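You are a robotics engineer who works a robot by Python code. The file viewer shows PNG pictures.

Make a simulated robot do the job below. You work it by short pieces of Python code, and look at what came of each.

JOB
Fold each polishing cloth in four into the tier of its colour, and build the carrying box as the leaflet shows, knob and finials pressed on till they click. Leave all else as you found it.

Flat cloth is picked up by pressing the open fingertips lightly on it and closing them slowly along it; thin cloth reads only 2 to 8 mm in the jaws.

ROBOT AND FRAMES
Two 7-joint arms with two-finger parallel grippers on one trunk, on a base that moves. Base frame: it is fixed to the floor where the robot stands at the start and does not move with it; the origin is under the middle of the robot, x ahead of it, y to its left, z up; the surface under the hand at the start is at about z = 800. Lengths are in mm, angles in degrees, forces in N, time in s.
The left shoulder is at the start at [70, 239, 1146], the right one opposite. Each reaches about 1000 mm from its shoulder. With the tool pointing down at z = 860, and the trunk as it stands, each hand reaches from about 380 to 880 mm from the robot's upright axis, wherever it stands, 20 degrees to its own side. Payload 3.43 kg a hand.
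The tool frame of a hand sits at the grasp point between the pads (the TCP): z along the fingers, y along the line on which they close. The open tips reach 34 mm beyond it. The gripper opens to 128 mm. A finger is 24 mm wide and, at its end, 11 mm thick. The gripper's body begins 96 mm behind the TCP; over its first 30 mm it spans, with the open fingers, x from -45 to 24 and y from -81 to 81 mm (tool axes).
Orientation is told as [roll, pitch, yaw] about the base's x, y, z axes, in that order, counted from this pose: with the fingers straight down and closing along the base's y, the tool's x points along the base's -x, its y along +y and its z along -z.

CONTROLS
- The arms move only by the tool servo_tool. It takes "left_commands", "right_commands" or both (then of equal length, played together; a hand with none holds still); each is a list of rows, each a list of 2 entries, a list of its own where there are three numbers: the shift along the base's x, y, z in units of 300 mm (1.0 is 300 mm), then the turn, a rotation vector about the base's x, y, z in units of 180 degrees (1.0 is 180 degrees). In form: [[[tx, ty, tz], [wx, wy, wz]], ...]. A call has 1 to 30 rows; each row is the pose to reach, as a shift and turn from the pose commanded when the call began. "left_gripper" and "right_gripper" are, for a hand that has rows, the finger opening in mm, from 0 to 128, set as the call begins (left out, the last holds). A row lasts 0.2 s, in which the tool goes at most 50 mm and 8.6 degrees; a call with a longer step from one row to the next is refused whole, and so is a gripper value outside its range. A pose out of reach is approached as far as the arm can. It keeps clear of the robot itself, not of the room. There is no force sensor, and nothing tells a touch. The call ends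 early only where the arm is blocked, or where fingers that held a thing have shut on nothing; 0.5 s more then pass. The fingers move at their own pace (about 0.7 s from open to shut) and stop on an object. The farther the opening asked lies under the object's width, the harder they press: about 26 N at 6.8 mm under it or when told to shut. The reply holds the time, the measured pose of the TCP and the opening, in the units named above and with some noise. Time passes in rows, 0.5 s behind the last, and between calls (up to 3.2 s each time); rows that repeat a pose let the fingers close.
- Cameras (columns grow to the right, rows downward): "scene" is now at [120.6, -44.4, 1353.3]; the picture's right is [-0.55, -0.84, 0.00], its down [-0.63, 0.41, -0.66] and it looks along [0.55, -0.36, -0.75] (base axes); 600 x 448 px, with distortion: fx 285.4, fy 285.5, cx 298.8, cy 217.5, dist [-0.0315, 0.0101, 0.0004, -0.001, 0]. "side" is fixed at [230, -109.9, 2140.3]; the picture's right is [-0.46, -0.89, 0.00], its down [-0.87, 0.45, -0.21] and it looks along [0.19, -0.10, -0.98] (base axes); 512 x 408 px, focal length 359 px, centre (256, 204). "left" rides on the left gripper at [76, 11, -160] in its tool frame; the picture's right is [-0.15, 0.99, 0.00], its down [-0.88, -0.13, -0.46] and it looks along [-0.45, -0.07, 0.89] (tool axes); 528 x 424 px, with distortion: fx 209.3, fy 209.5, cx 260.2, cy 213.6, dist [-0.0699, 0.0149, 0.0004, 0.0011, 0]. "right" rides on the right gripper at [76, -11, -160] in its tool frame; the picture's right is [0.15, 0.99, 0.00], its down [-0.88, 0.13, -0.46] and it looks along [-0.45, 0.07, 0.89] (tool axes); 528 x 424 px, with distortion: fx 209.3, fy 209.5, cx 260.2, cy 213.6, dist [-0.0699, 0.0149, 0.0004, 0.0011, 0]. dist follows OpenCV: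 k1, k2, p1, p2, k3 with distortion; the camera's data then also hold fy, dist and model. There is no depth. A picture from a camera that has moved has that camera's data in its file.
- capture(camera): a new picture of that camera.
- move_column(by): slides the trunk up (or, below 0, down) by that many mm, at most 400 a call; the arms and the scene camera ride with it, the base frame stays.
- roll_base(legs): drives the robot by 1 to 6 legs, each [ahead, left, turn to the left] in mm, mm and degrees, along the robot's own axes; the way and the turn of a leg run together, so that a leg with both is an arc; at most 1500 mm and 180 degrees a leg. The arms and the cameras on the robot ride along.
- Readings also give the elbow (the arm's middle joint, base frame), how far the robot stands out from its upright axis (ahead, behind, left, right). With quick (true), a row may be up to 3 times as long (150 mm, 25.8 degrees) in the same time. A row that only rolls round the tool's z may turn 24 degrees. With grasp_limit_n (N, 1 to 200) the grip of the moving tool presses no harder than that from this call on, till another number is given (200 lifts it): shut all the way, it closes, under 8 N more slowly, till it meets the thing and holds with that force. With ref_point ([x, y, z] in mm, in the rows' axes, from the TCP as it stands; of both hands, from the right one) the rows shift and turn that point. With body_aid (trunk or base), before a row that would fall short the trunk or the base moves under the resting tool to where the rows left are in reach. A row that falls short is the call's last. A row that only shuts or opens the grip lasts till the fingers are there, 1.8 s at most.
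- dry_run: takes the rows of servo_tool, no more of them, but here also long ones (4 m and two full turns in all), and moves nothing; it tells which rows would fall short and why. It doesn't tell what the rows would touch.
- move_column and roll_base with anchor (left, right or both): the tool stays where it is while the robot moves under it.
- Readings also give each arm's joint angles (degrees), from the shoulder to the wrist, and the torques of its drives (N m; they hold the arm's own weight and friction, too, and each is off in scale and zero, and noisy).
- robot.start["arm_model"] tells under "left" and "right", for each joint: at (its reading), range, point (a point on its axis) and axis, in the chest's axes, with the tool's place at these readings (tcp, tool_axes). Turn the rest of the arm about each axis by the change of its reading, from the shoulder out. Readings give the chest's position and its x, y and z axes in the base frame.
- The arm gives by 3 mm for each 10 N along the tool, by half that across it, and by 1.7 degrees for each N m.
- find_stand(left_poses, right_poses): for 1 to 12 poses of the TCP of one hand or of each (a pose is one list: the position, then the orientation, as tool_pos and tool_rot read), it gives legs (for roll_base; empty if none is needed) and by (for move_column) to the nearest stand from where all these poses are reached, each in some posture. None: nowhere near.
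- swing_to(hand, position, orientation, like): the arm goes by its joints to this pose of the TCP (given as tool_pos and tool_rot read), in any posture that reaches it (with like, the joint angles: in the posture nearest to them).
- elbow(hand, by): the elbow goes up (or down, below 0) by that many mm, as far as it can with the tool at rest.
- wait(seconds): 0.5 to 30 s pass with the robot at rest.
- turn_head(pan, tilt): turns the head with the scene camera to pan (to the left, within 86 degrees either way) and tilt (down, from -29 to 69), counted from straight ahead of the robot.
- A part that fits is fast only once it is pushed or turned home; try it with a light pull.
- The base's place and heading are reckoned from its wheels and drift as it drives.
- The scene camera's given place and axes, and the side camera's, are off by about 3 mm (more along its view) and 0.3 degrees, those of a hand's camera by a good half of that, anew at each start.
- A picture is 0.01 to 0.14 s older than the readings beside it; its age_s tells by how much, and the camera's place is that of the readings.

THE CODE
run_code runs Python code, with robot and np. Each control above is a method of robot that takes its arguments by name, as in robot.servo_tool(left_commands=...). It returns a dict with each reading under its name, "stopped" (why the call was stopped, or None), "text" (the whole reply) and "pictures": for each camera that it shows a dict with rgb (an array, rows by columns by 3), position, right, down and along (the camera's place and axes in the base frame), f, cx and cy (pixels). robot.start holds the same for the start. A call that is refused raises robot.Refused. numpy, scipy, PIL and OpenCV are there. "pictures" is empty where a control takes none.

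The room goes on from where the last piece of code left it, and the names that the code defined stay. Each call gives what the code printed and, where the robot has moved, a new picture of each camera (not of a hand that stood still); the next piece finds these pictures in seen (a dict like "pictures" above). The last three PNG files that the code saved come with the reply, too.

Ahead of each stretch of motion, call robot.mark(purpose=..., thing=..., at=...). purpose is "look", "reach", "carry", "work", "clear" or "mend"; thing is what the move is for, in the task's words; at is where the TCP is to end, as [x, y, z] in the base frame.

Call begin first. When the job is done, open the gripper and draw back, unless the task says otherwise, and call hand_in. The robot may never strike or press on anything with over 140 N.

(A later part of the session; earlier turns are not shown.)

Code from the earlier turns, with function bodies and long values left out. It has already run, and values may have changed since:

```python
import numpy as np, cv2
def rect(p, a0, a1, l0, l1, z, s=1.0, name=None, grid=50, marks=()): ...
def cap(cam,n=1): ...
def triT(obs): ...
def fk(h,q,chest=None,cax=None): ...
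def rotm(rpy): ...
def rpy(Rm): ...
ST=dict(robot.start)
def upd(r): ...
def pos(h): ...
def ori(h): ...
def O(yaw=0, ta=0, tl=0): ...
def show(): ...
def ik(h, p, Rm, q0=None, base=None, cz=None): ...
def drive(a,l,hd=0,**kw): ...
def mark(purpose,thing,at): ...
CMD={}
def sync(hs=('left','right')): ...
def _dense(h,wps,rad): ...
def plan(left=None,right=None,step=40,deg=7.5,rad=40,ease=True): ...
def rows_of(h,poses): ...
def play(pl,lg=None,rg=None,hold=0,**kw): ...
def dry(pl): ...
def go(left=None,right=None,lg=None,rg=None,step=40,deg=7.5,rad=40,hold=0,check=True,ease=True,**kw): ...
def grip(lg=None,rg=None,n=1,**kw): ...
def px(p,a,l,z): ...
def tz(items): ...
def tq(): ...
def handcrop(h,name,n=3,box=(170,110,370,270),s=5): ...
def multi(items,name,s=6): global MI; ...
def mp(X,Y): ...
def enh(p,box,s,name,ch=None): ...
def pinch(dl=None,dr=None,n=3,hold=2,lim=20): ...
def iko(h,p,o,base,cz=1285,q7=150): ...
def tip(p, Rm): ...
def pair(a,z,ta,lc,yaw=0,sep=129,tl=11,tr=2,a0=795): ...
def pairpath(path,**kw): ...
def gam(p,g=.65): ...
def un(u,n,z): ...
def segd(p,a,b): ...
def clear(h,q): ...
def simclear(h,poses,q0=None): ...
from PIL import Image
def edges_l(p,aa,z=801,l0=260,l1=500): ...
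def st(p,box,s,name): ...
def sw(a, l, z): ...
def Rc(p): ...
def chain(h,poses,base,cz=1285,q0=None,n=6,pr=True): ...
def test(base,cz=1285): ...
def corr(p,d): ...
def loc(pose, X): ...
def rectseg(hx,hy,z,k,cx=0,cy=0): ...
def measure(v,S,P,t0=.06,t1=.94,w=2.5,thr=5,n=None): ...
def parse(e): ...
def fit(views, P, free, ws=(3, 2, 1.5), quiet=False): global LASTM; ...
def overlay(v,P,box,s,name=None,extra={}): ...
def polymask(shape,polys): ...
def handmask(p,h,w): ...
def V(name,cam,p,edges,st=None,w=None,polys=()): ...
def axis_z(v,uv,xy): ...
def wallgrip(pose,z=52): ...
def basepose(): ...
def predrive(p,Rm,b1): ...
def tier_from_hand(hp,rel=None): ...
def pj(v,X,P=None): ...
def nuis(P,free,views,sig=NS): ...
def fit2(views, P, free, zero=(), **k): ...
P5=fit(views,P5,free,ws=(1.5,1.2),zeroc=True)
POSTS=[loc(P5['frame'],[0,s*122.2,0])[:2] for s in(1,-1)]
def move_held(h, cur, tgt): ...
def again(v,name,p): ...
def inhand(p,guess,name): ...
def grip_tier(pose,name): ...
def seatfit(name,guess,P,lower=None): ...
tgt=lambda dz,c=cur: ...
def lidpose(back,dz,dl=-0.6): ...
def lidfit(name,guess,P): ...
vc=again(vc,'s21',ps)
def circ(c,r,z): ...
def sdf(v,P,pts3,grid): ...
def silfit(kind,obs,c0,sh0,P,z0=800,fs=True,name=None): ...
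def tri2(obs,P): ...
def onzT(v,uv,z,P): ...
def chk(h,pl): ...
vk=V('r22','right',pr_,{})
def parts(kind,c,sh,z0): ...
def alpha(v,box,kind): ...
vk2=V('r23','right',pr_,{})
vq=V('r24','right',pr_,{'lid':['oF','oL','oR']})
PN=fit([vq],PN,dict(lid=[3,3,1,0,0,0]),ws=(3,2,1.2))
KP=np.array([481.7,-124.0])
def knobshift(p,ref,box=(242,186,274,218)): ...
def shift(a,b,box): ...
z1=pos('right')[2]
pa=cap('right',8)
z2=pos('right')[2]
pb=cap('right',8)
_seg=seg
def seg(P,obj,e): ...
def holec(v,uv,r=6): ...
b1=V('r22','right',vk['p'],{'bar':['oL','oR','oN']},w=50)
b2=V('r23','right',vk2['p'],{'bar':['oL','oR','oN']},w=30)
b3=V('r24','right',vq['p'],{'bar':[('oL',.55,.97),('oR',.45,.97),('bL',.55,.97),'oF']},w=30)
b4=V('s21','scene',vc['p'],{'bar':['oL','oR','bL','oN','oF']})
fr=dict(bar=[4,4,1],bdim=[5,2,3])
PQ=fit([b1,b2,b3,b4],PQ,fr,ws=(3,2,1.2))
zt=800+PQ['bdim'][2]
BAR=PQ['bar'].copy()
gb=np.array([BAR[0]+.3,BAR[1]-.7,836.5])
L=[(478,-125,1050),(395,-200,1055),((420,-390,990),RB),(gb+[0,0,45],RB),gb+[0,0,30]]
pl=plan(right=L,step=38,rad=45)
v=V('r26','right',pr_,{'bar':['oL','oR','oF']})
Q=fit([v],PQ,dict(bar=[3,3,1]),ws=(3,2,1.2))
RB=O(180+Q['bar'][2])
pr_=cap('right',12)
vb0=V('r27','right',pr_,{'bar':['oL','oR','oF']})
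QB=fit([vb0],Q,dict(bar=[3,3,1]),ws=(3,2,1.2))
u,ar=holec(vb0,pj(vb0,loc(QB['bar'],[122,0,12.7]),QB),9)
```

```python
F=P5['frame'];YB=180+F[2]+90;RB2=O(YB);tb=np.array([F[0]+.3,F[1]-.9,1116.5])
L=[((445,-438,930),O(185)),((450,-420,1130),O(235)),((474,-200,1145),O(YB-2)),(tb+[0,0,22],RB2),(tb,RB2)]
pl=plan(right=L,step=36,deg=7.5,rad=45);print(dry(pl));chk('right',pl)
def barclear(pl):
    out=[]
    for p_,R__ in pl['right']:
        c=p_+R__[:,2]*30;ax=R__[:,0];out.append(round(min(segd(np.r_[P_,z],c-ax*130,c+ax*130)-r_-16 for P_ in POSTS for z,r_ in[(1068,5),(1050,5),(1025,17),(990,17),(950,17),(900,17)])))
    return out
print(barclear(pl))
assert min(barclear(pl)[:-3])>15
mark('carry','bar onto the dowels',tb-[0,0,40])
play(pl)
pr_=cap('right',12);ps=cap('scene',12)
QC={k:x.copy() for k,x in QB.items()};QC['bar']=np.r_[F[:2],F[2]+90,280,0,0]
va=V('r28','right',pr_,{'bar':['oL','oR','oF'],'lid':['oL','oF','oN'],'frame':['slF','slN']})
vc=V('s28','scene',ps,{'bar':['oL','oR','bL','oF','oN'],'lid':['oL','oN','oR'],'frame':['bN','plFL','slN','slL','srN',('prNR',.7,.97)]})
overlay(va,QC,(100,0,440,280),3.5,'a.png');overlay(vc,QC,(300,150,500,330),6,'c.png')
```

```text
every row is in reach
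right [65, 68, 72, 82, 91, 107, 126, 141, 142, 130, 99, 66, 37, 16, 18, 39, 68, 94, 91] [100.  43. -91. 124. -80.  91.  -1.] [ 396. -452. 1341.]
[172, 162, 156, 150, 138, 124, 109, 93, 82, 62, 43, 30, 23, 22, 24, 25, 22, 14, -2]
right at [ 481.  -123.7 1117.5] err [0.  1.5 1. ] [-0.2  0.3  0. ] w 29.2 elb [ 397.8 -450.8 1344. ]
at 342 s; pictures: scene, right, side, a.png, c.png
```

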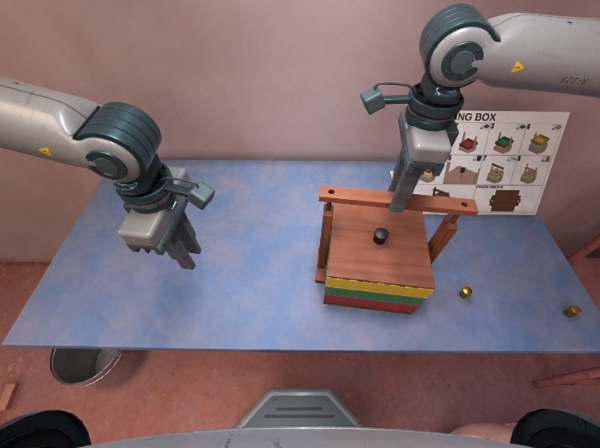

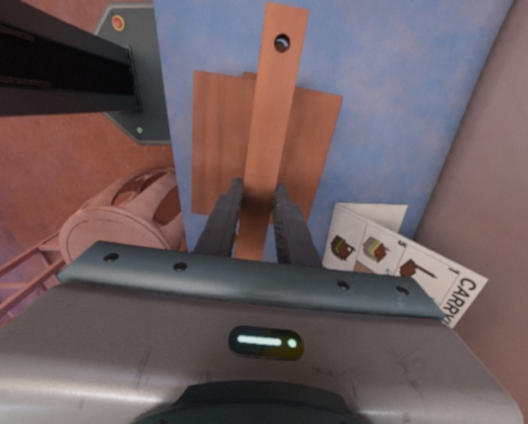

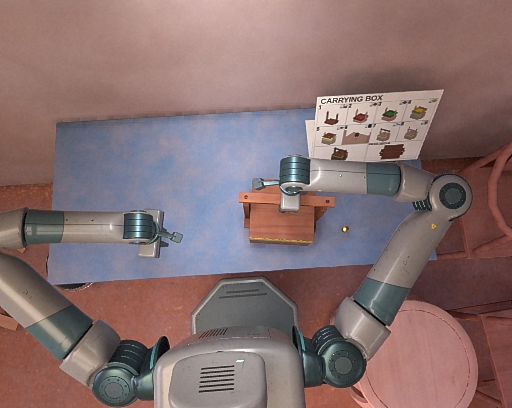

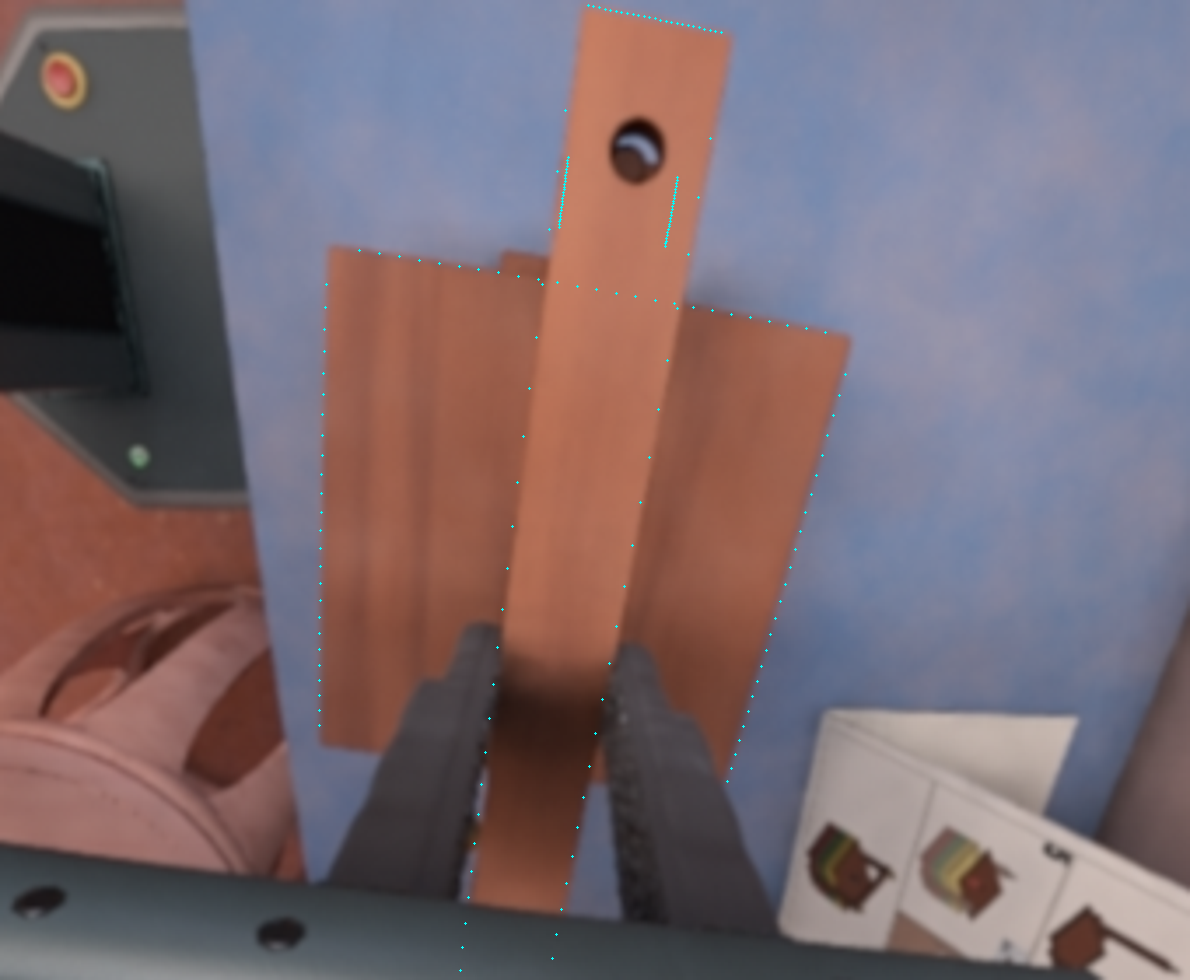

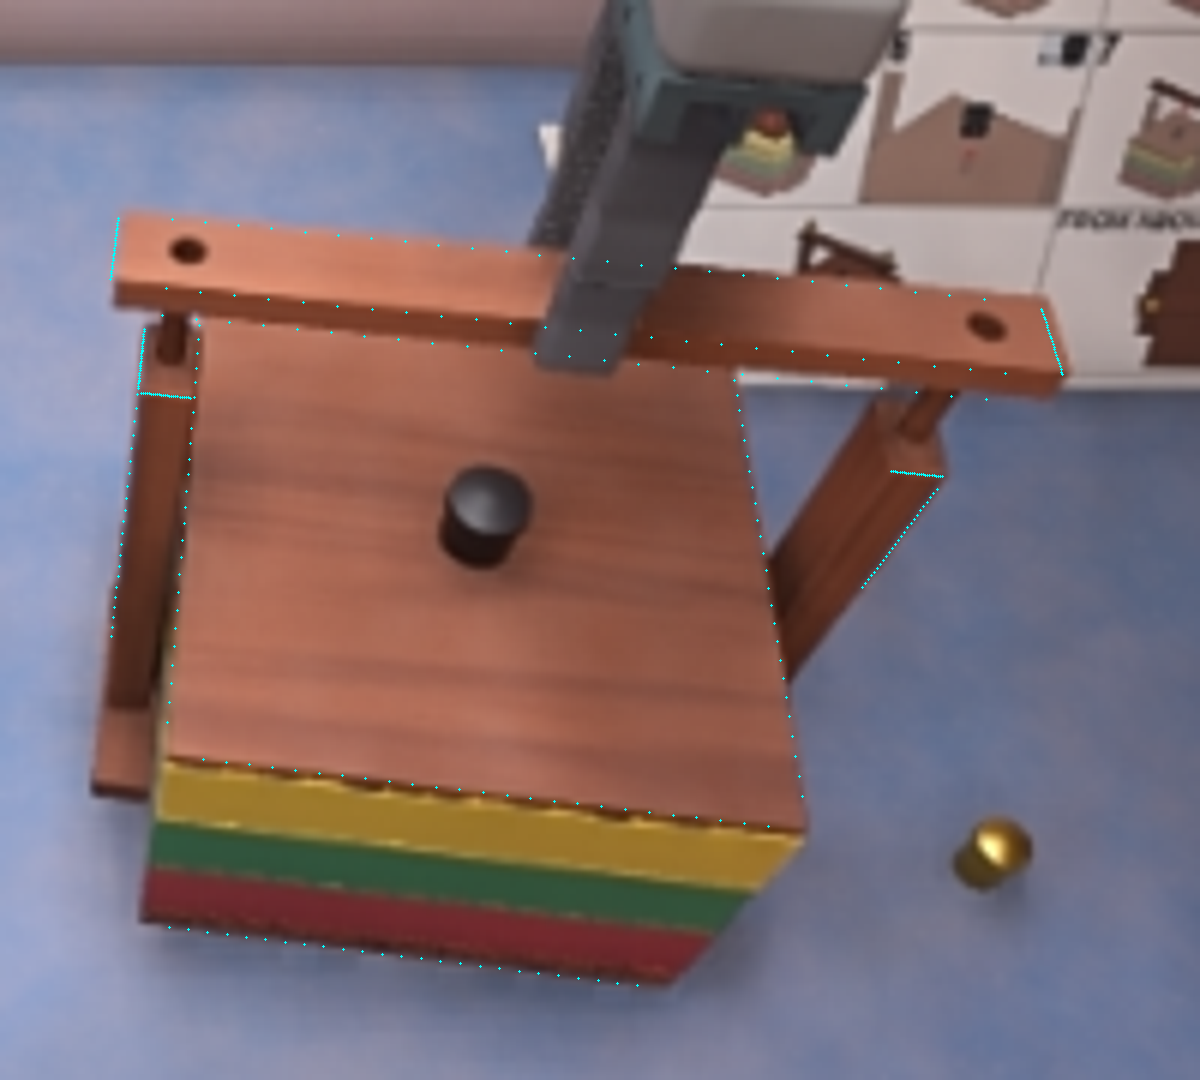

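```python
va['edges']={'bar':[('oL',.5,.97),('oR',.5,.97),'oF'],'lid':[('oL',.03,.38),('oL',.68,.97),'oF','oN']}
vc['edges']['bar']=[('oL',.55,.97),('oL',.03,.38),('oR',.55,.97),('oR',.03,.35),('bL',.55,.97),('bL',.03,.4),'oF','oN']
QC['lid']=np.array([480.8,-123.2,-7.9,141.5,0,0])
fr=dict(bar=[3,3,1,2,.3,.5],lid=[1,1,.2,1,0,0]);nuis(QC,fr,[vc],[1,1,1,.15,.15,.15]);nuis(QC,fr,[va],[1,1,1,.15,.15,.15])
QD=fit([va,vc],QC,fr,ws=(2.5,1.5,1.2));print(F,QD['n_r28'])
s=24;box=(266,26,298,62);im=np.array(Image.fromarray(pr_['rgb']).crop(box).resize((32*s,36*s),Image.BICUBIC))
def dr(X,col): cv2.polylines(im,[np.round((pj(va,X,QD)-box[:2]+.5)*s).astype(np.int32)],True,col,1)
hc=loc(QD['bar'],[122.1,0,12.7]);dr(circ(hc,6,hc[2]),(0,255,255));dr(circ(hc,6,hc[2]-12.7),(0,255,0))
dc=loc(F,[0,122.1,0]);dr(circ(dc,4.9,1071),(255,255,0));Image.fromarray(im).save('a.png');print(hc,dc,loc(QD['bar'],[-122.1,0,12.7]),loc(F,[0,-122.1,0]))
```

```text
bar [481.83, -125.7, 82.18, 281.0, 0.01, 0.35] +- [0.37, 0.28, 0.13, 0.47, 0.27, 0.17]
lid [481.06, -123.41, -7.92, 141.64, 0.0, 0.0] +- [0.38, 0.29, 0.11, 0.54, 0.0, 0.0]
r28 bar.oL:-0.1(25) bar.oR:-0.0(25) bar.oF:+0.0(6) lid.oL:+0.0(13) lid.oL:-0.0(11) lid.oF:+0.1(25) lid.oN:-0.1(30)
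s28 bar.oL:-0.1(16) bar.oL:-0.0(13) bar.oR:-0.0(16) bar.oR:-0.0(12) bar.bL:+0.1(16) bar.bL:+0.1(14) bar.oF:-0.0(3) bar.oN:+0.1(3) lid.oL:-0.2(14) lid.oN:-0.1(23) lid.oR:+0.0(17) frame.bN:-0.1(19) frame.plFL:+0.0(12) frame.slN:+0.1(3) frame.slL:+0.0(3) frame.srN:+0.1(3) frame.prNR:-0.0(4)
[ 480.7 -124.3   -7.9] [-0.1  1.2 -0.5 -0.2  0.1  0.1]
[ 498.4   -4.7 1092.9] [497.4  -3.3 800. ] [ 465.2 -246.6 1094.4] [ 464.  -245.2  800. ]
at 342 s; pictures: a.png
```

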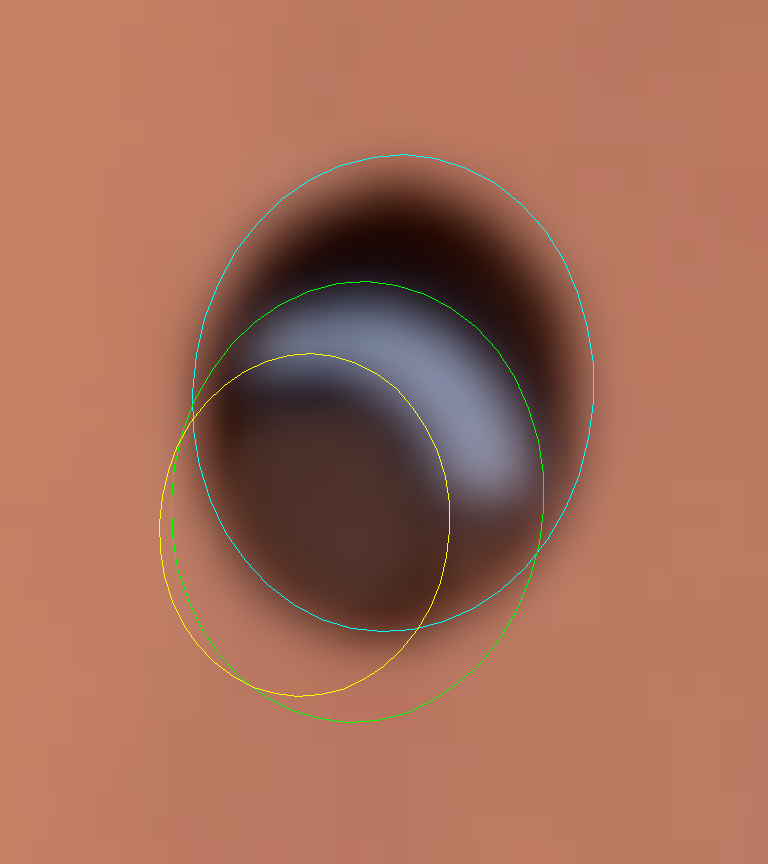

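```python
p0=CMD['right'][0];pb=p0[:2]+[-1.1,1.3]
go(right=[np.r_[pb,1112],np.r_[pb,1101]],step=5,rad=1);tq()
if pos('right')[2]-1101<2:
    go(right=[np.r_[pb,1073.5]],step=10);tq()
pr_=cap('right',8);ps=cap('scene',10)
Image.fromarray(ps['rgb']).crop((305,170,485,270)).resize((1440,800),Image.BICUBIC).save('c.png');multi([(pr_,(250,0,320,80))],'a.png',s=10)
```

```text
right at [ 479.4 -122.7 1101.9] err [-0.5  1.2  0.9] [-0.2  0.3  0. ] w 29.2 elb [ 397.8 -450.8 1339. ]
tq L [20.71, -4.63, 7.33, -0.37, 0.05, -0.06, -0.16] R [18.13, -0.99, 9.49, -2.03, -0.23, -0.05, 0.07]
right at [ 479.4 -122.7 1080.1] err [-0.5  1.2  6.6] [-0.2  0.2  0. ] w 29.2 elb [ 399.1 -451.3 1325. ]
tq L [20.17, -5.06, 7.09, -0.63, -0.03, -0.2, -0.19] R [13.28, -2.89, 4.9, -0.95, -0.11, -0.21, 0.0]
at 346 s; pictures: scene, right, side, c.png, a.png
```

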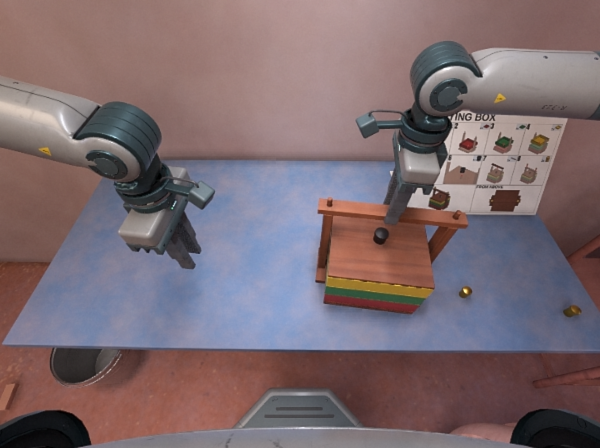

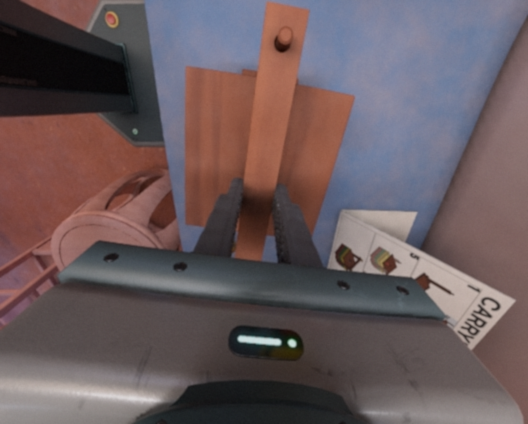

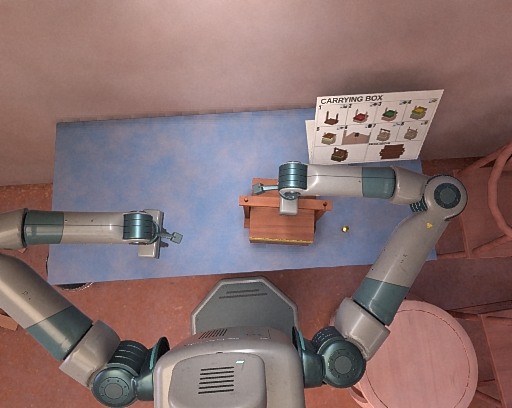

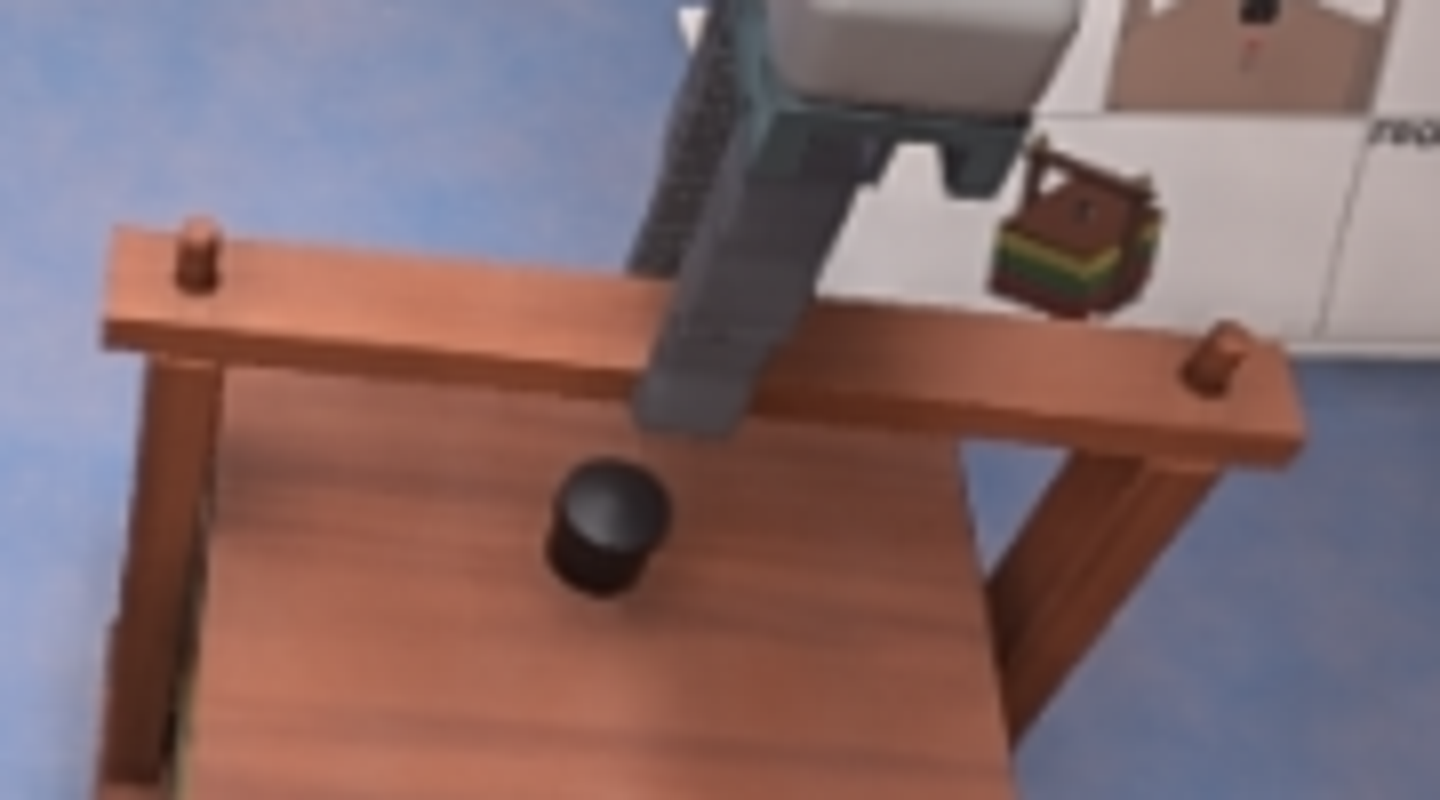

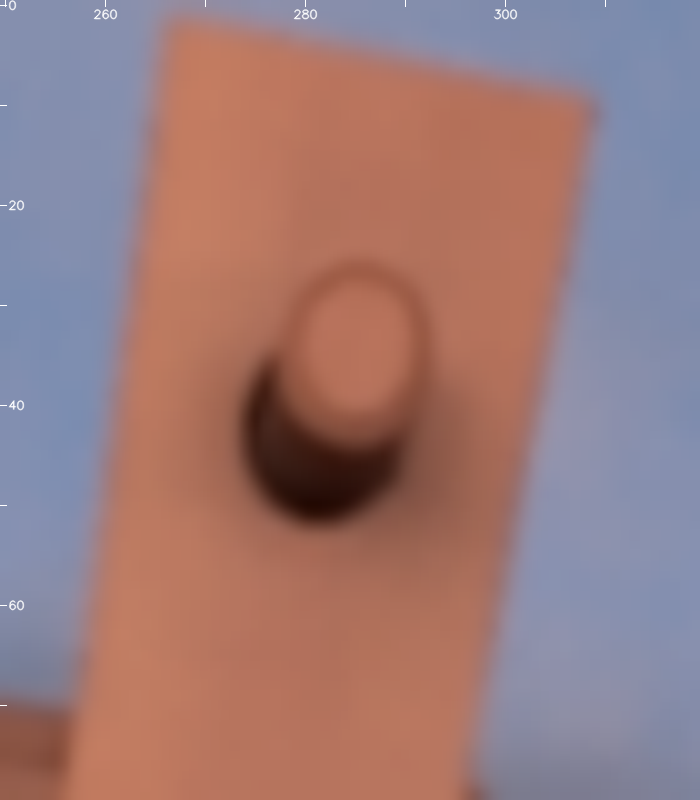

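```python
ps=cap('scene',24);vc=again(vc,'s29',ps);va=again(va,'r29',pr_)
vc['edges']['frame']=['bN',('plFL',.06,.85),('prNR',.7,.95),('prFL',.75,.9)]
QE={k:x.copy() for k,x in QD.items()};QE['bar']=np.r_[F[:2],F[2]+90,243,0,0]
fr=dict(bar=[3,3,1,4,.3,.5]);nuis(QE,fr,[vc],[1,1,1,.15,.15,.15]);nuis(QE,fr,[va],[1,1,1,.15,.15,.15])
QE=fit([va,vc],QE,fr,ws=(2.5,1.5,1.2))
a=overlay(vc,QE,(314,192,346,224),22,extra={'frame':['slN']});b=overlay(vc,QE,(436,205,472,237),22,extra={'frame':['srN']})
Image.fromarray(np.hstack([a,b])).save('a.png')
```

```text
bar [480.4, -124.59, 82.22, 243.24, -0.01, 0.24] +- [0.27, 0.21, 0.12, 0.4, 0.28, 0.19]
r29 bar.oL:+0.0(25) bar.oR:-0.1(25) bar.oF:-0.0(6) lid.oL:-0.0(15) lid.oL:+0.1(12) lid.oF:+0.1(24) lid.oN:-0.0(30)
s29 bar.oL:-0.1(15) bar.oL:-0.0(13) bar.oR:+0.0(15) bar.oR:-0.1(11) bar.bL:+0.0(15) bar.bL:+0.1(13) bar.oF:-0.1(3) bar.oN:+0.2(3) lid.oL:+0.0(12) lid.oN:-0.0(23) lid.oR:-0.0(15) frame.bN:-0.0(19) frame.plFL:+0.0(10) frame.prNR:+0.1(3) frame.prFL:-0.1(2)
at 346 s; pictures: a.png
```

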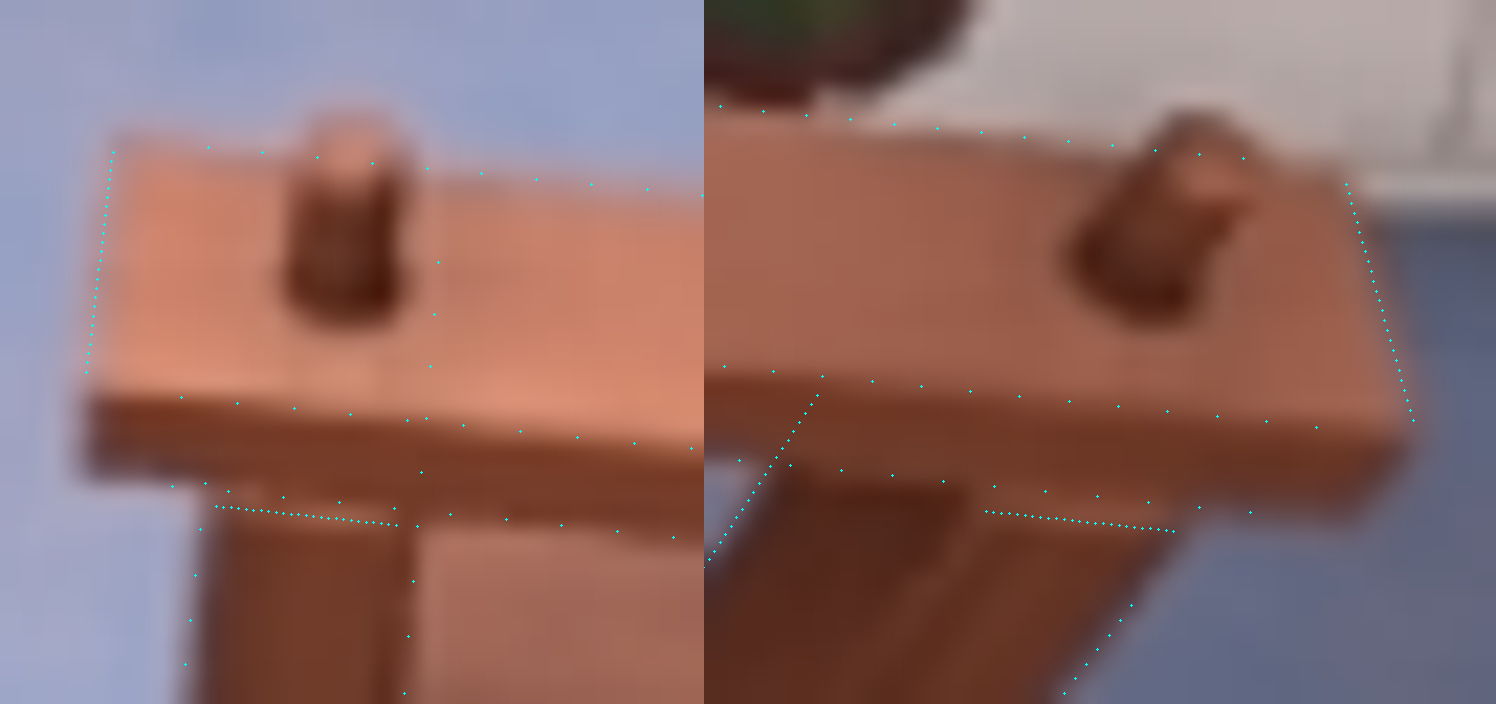

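```python
import inspect
print(CMD); print(ST.keys() if hasattr(ST,'keys') else ST)
print(pb, RB2)
show()
print(QE)
```

```text
{'left': (array([ 400.,  260., 1050.]), array([[-0.1, -1. ,  0. ],
       [-1. ,  0.1, -0. ],
       [ 0. , -0. , -1. ]])), 'right': (array([ 479.9, -123.9, 1073.5]), array([[ 0.1,  1. ,  0. ],
       [ 1. , -0.1,  0. ],
       [ 0. ,  0. , -1. ]]))}
dict_keys(['stopped', 'text', 'time', 'left_tool_pos', 'left_tool_rot', 'left_gripper_width', 'left_joint angles', 'left_joint torques', 'left_elbow', 'right_tool_pos', 'right_tool_rot', 'right_gripper_width', 'right_joint angles', 'right_joint torques', 'right_elbow', 'trunk travel left (down, up)', 'robot x, y, heading', 'stands out', 'chest position', 'chest axes', 'head pan, tilt', 'pictures', 'arm_model', "left joints allow a turn about the tool's z of", "right joints allow a turn about the tool's z of", 'taken'])
[ 479.9 -123.9] [[ 0.1  1.   0. ]
 [ 1.  -0.1  0. ]
 [ 0.   0.  -1. ]]
left pos [ 398.8  260.4 1050.2] rpy [-0.4  0.2 82.2] w 21.8 elb [ 373.3  581.  1396. ] q [ 113.4   45.4 -117.6  141.5  -88.3   70.7   -5.5]
right pos [ 479.4 -122.7 1080.1] rpy [ -0.2  -0.2 -97.8] w 29.2 elb [ 399.1 -451.3 1325. ] q [ 97.7  43.  -93.4 125.9 -84.4  88.3   0.2]
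base [ 0.1 61.8] -0.09999999999999787 chest [   2.9   58.6 1281.8] t 345.5 stopped None
{'tier': array([103. , 108.1,   6.5,  47.3,   4.7,  11. ]), 'red': array([791.7, 364. ,   1.9]), 'green': array([779.8, 111.6,  -5.9]), 'yellow': array([796.5, 605.5,   0.7]), 'frame': array([ 480.7, -124.3,   -7.9]), 'fdim': array([103. , 108.1,   6. ,  13.9, 122.2,  14.8,   9.3, 239.7]), 'lid': array([ 481.1, -123.4,   -7.9,  141.6,    0. ,    0. ]), 'ldim': array([102.7, 107.3,  12.7,   6. ]), 'c_left': array([-0.2, -0.6,  1. ,  0. ,  0.1,  0.1]), 'c_right': array([ 2.1, -0.5,  0.9, -0.3,  0.1, -0.1]), 'c_scene': array([-0.1, -4.3, -0.7, -0.2,  0. ,  0. ]), 'c_side': array([0., 0., 0., 0., 0., 0.]), 'st1': array([-0.2,  2.6,  0.1]), 't_a': array([793.1, 364.1,   1.8,   0. ,   0. ,   0. ]), 't_b': array([ 480.4, -123.5,   -7.8,   98.5,    0. ,    0. ]), 'n_l1': array([ 0.1, -0.1,  0.2, -0. ,  0. , -0. ]), 'n_r1': array([-1.2,  0.9, -1.4,  0.3, -0. ,  0.1]), 'n_s1': array([-0.1, -0. , -0.1, -0. ,  0. , -0. ]), 'n_l2': array([-0. ,  0. , -0.1,  0. ,  0.1,  0. ]), 'n_l4': array([-0.1,  0. ,  0. ,  0. , -0. ,  0.1]), 'n_r4': array([-1. ,  0.8, -0.9,  0.1,  0. ,  0.1]), 'n_s4': array([ 0.1, -0.1,  0.1, -0. , -0. ,  0. ]), 'n_l5': array([ 0.4, -0.2, -0.4, -0.1, -0. ,  0. ]), 'n_r5': array([-0.9,  0.7, -0.7,  0.2,  0. ,  0. ]), 'n_s5': array([-0.2,  0.4,  0.7, -0. ,  0. , -0. ]), 'n_l6': array([ 0.2, -0.1, -0.5, -0. ,  0. , -0. ]), 'n_r6': array([-1.2,  0.7, -0.8,  0.2,  0. ,  0.1]), 'n_s6': array([-0.3,  0.3,  0.8, -0. ,  0. , -0. ]), 'n_l7': array([-0.6,  0.4,  0.2, -0. , -0. , -0. ]), 'n_r7': array([-1.3,  0.6, -1. ,  0.1,  0. ,  0.1]), 'n_s7': array([-0.4, -0. ,  0.1, -0. ,  0. , -0.1]), 'n_l9': array([ 0.3, -0.2, -0.6, -0.1,  0.1, -0.1]), 'n_r9': array([-1. ,  1.1, -0.6,  0.2,  0. ,  0.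 ]), 'n_s9': array([-0.3,  0.3,  0.4, -0. ,  0. , -0.1]), 'n_l10': array([ 0.2, -0.3, -0.6, -0.1,  0.1, -0. ]), 'n_r10': array([-1.4,  1.1, -0.9,  0.2,  0.1,  0.1]), 'n_s10': array([ 0.1,  0.2,  0.3, -0. , -0. , -0. ]), 'n_l11': array([ 0. , -0.1,  0.4, -0. ,  0. ,  0. ]), 'n_r11': array([-1.1,  0.6, -0.7,  0.1,  0. ,  0.1]), 'n_s11': array([ 0.5,  0. ,  0.6, -0. , -0. , -0. ]), 'n_l13': array([ 0.5, -0.2, -0.3, -0.1,  0. ,  0. ]), 'n_r13': array([-1.4,  1.1, -0.6,  0.2,  0. ,  0. ]), 'n_s13': array([-0.2, -0.3,  0.2, -0. ,  0. , -0.1]), 'n_l14': array([ 0.5, -0.2, -0.4, -0.1,  0. ,  0. ]), 'n_r14': array([-1.2,  1. , -0.6,  0.2,  0. ,  0. ]), 'n_s14': array([-0. ,  0.2,  0.8, -0. ,  0. , -0.1]), 'n_s15': array([ 0.6, -0.2,  1.1, -0. , -0. ,  0. ]), 'n_s18': array([ 0.7,  0. ,  0.4, -0. , -0. ,  0. ]), 'n_r18': array([-0.8,  1.6, -0.6,  0.1,  0. ,  0.1]), 'n_s20': array([ 0.4, -0.2,  0.6, -0. , -0. ,  0. ]), 'n_r20': array([ 0.1,  0.1,  0.1,  0.1, -0. , -0. ]), 'n_s21': array([-0.1,  0.1, -0. , -0. , -0. ,  0. ]), 'n_r21': array([-0.1, -0.1, -0.1, -0.1,  0. ,  0. ]), 'bar': array([ 480.4, -124.6,   82.2,  243.2,   -0. ,    0.2]), 'bdim': array([143.5,  14.9,  12.7]), 'n_r22': array([-0.1,  0. , -0. ,  0. ,  0. , -0. ]), 'n_r23': array([-0.1, -0.1, -0.2,  0.1, -0. , -0. ]), 'n_r24': array([ 0.3,  0.2, -0.1, -0. ,  0.1,  0.1]), 'n_s28': array([ 0.3, -0.5,  0.4, -0.1, -0. ,  0. ]), 'n_r28': array([-0.1,  1.2, -0.5, -0.2,  0.1,  0.1]), 'n_s29': array([ 0.4, -0.1,  0.6, -0. , -0. , -0.1]), 'n_r29': array([-0. ,  1.4, -0.5, -0.2,  0.1,  0. ])}
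at 346 s; pictures: none, as the robot has not moved
```

```python
from PIL import Image
ps=cap('scene',3); pr=cap('right',3); pd=cap('side',2)
def sv(p,name,s=2):
    im=Image.fromarray(np.clip(p['rgb'],0,255).astype(np.uint8)); im=im.resize((im.width*s,im.height*s),Image.BICUBIC); im.save(name)
sv(ps,'s.png'); sv(pr,'r.png'); sv(pd,'d.png')
print(ST['head pan, tilt'])
tq()
```

```text
[0.0, 52.1]
tq L [20.17, -5.06, 7.09, -0.63, -0.03, -0.2, -0.19] R [13.28, -2.89, 4.9, -0.95, -0.11, -0.21, 0.0]
at 346 s; pictures: s.png, r.png, d.png
```

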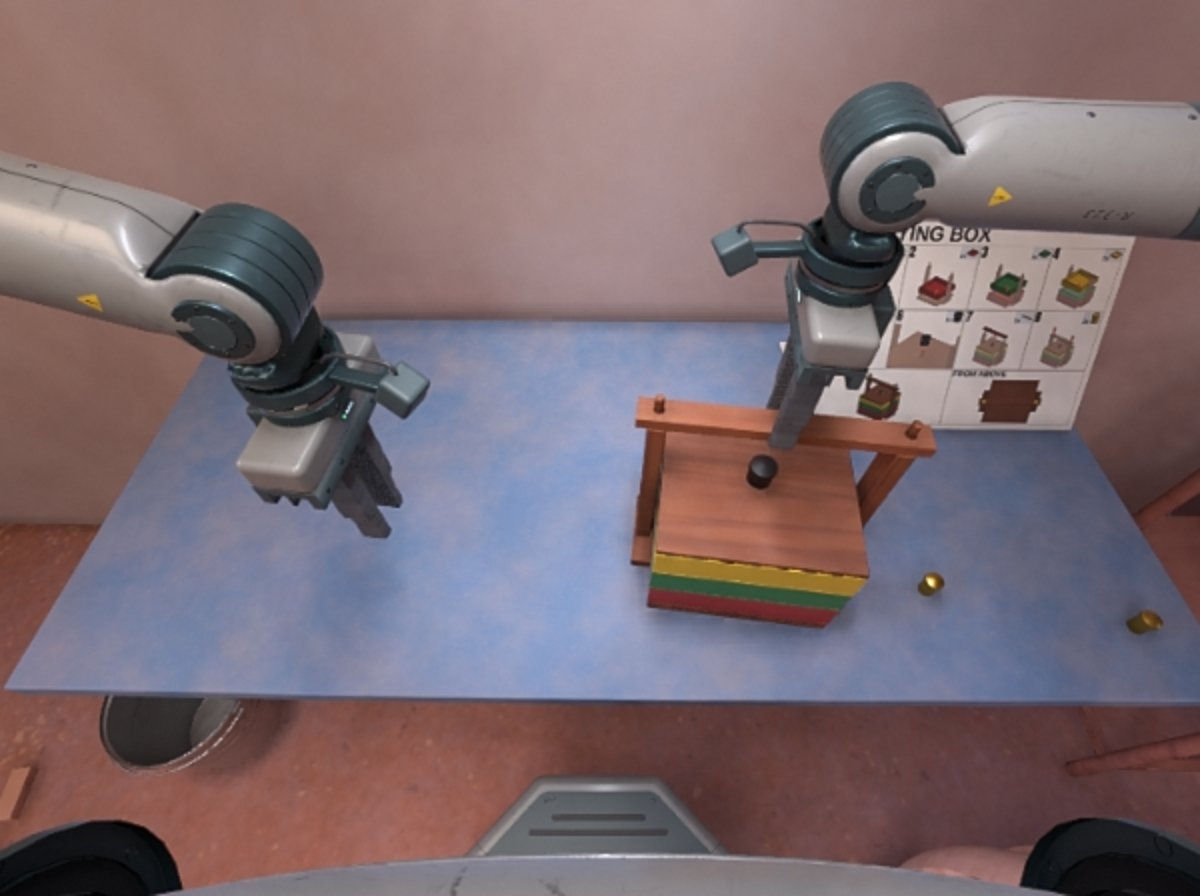

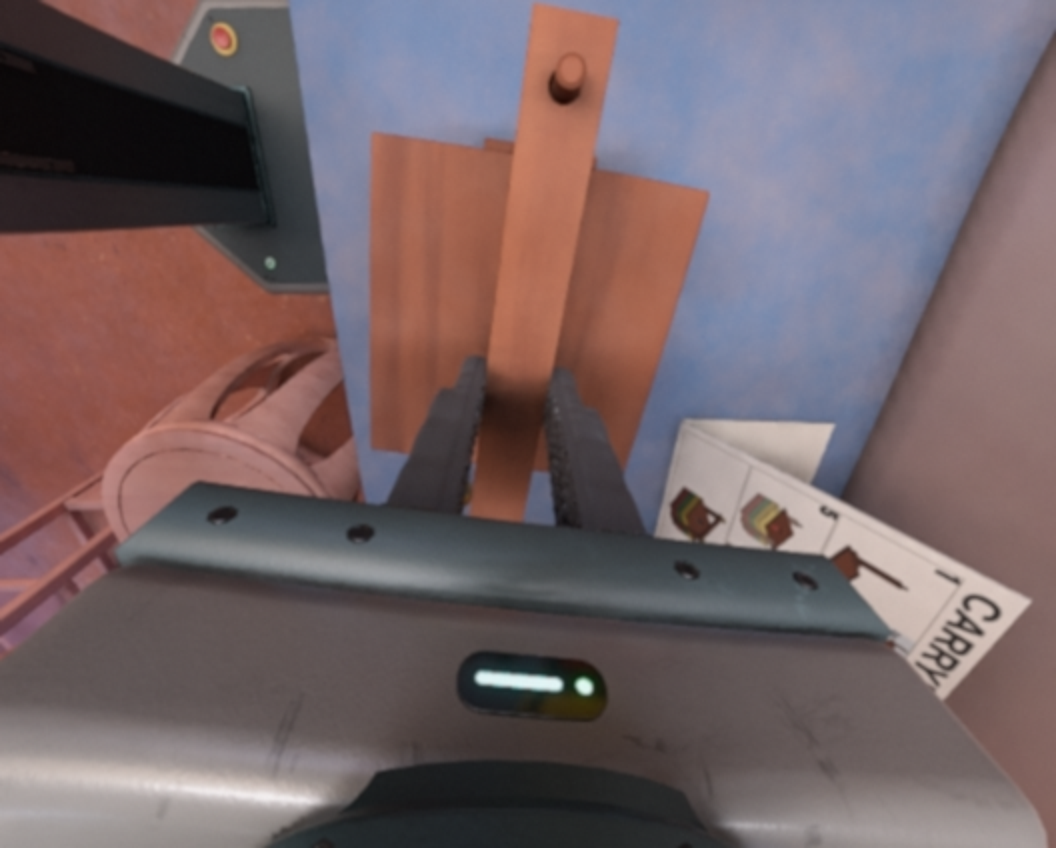

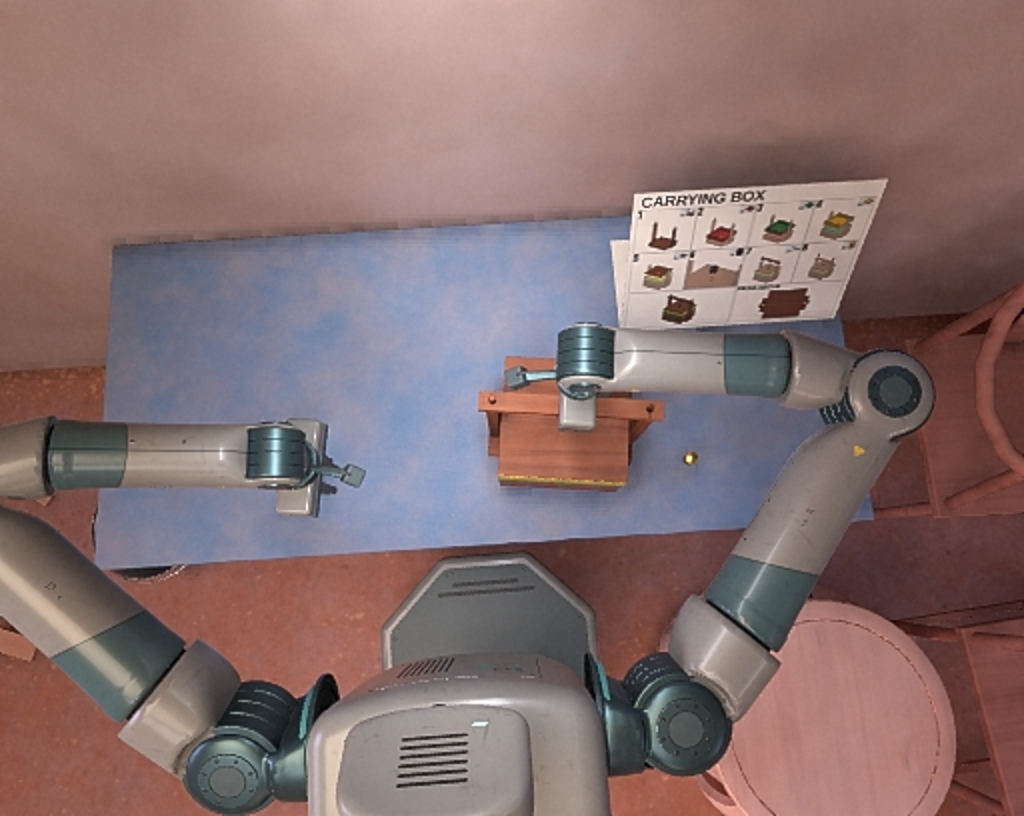

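```python
ps=cap('scene',8)
multi([(ps,(308,190,352,240)),(ps,(428,200,476,250))],'z.png',s=12)
```

```text
at 346 s; pictures: z.png
```

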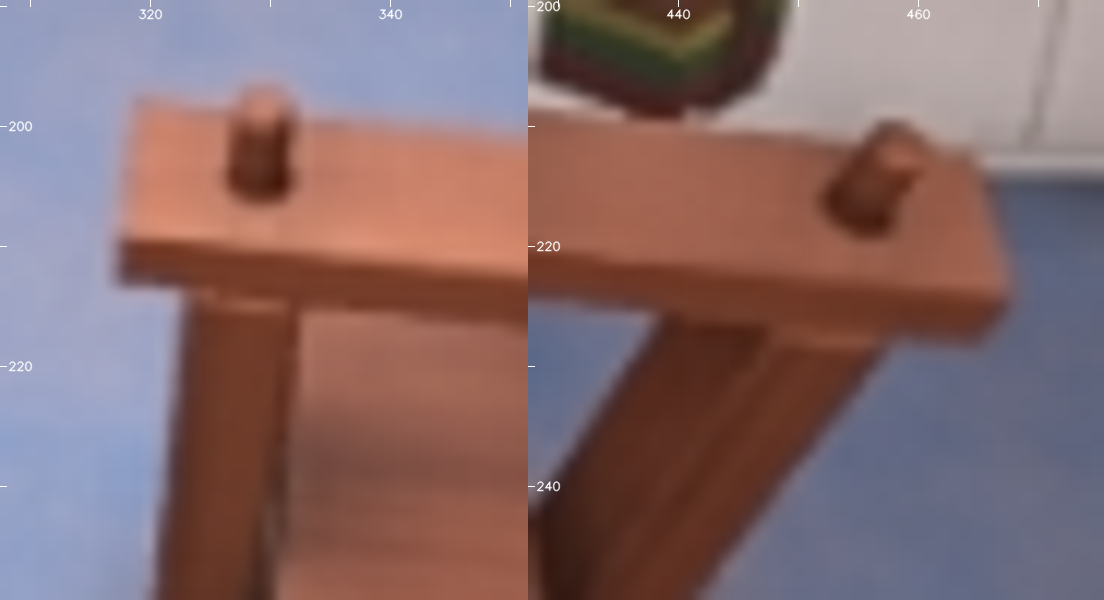

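```python
mark('work','press the bar down onto the posts',[pb[0],pb[1],1076])
r=go(right=[(np.array([pb[0],pb[1],1069.5]),RB2)],step=2,hold=1)
show(); tq()
ps2=cap('scene',8)
multi([(ps2,(308,190,352,240)),(ps2,(428,200,476,250))],'z.png',s=12)
```

```text
right at [ 479.4 -122.5 1078.8] err [-0.5  1.4  9.3] [-0.3  0.1  0. ] w 29.5 elb [ 400.  -450.9 1324. ]
left pos [ 399.2  260.4 1049.8] rpy [-0.4  0.2 82.2] w 21.8 elb [ 373.3  581.  1396. ] q [ 113.4   45.4 -117.6  141.3  -88.2   70.7   -5.7]
right pos [ 479.4 -122.5 1078.8] rpy [ -0.1  -0.3 -97.8] w 29.5 elb [ 400.  -450.9 1324. ] q [ 97.5  42.9 -93.5 125.8 -84.6  88.4   0.2]
base [ 0.1 61.8] -0.09999999999999787 chest [   2.    58.7 1281.6] t 346.6 stopped None
tq L [20.79, -4.95, 7.42, -0.52, 0.1, -0.02, -0.2] R [11.3, -2.77, 3.21, -2.07, -0.81, -0.65, 0.13]
at 347 s; pictures: scene, side, z.png
```

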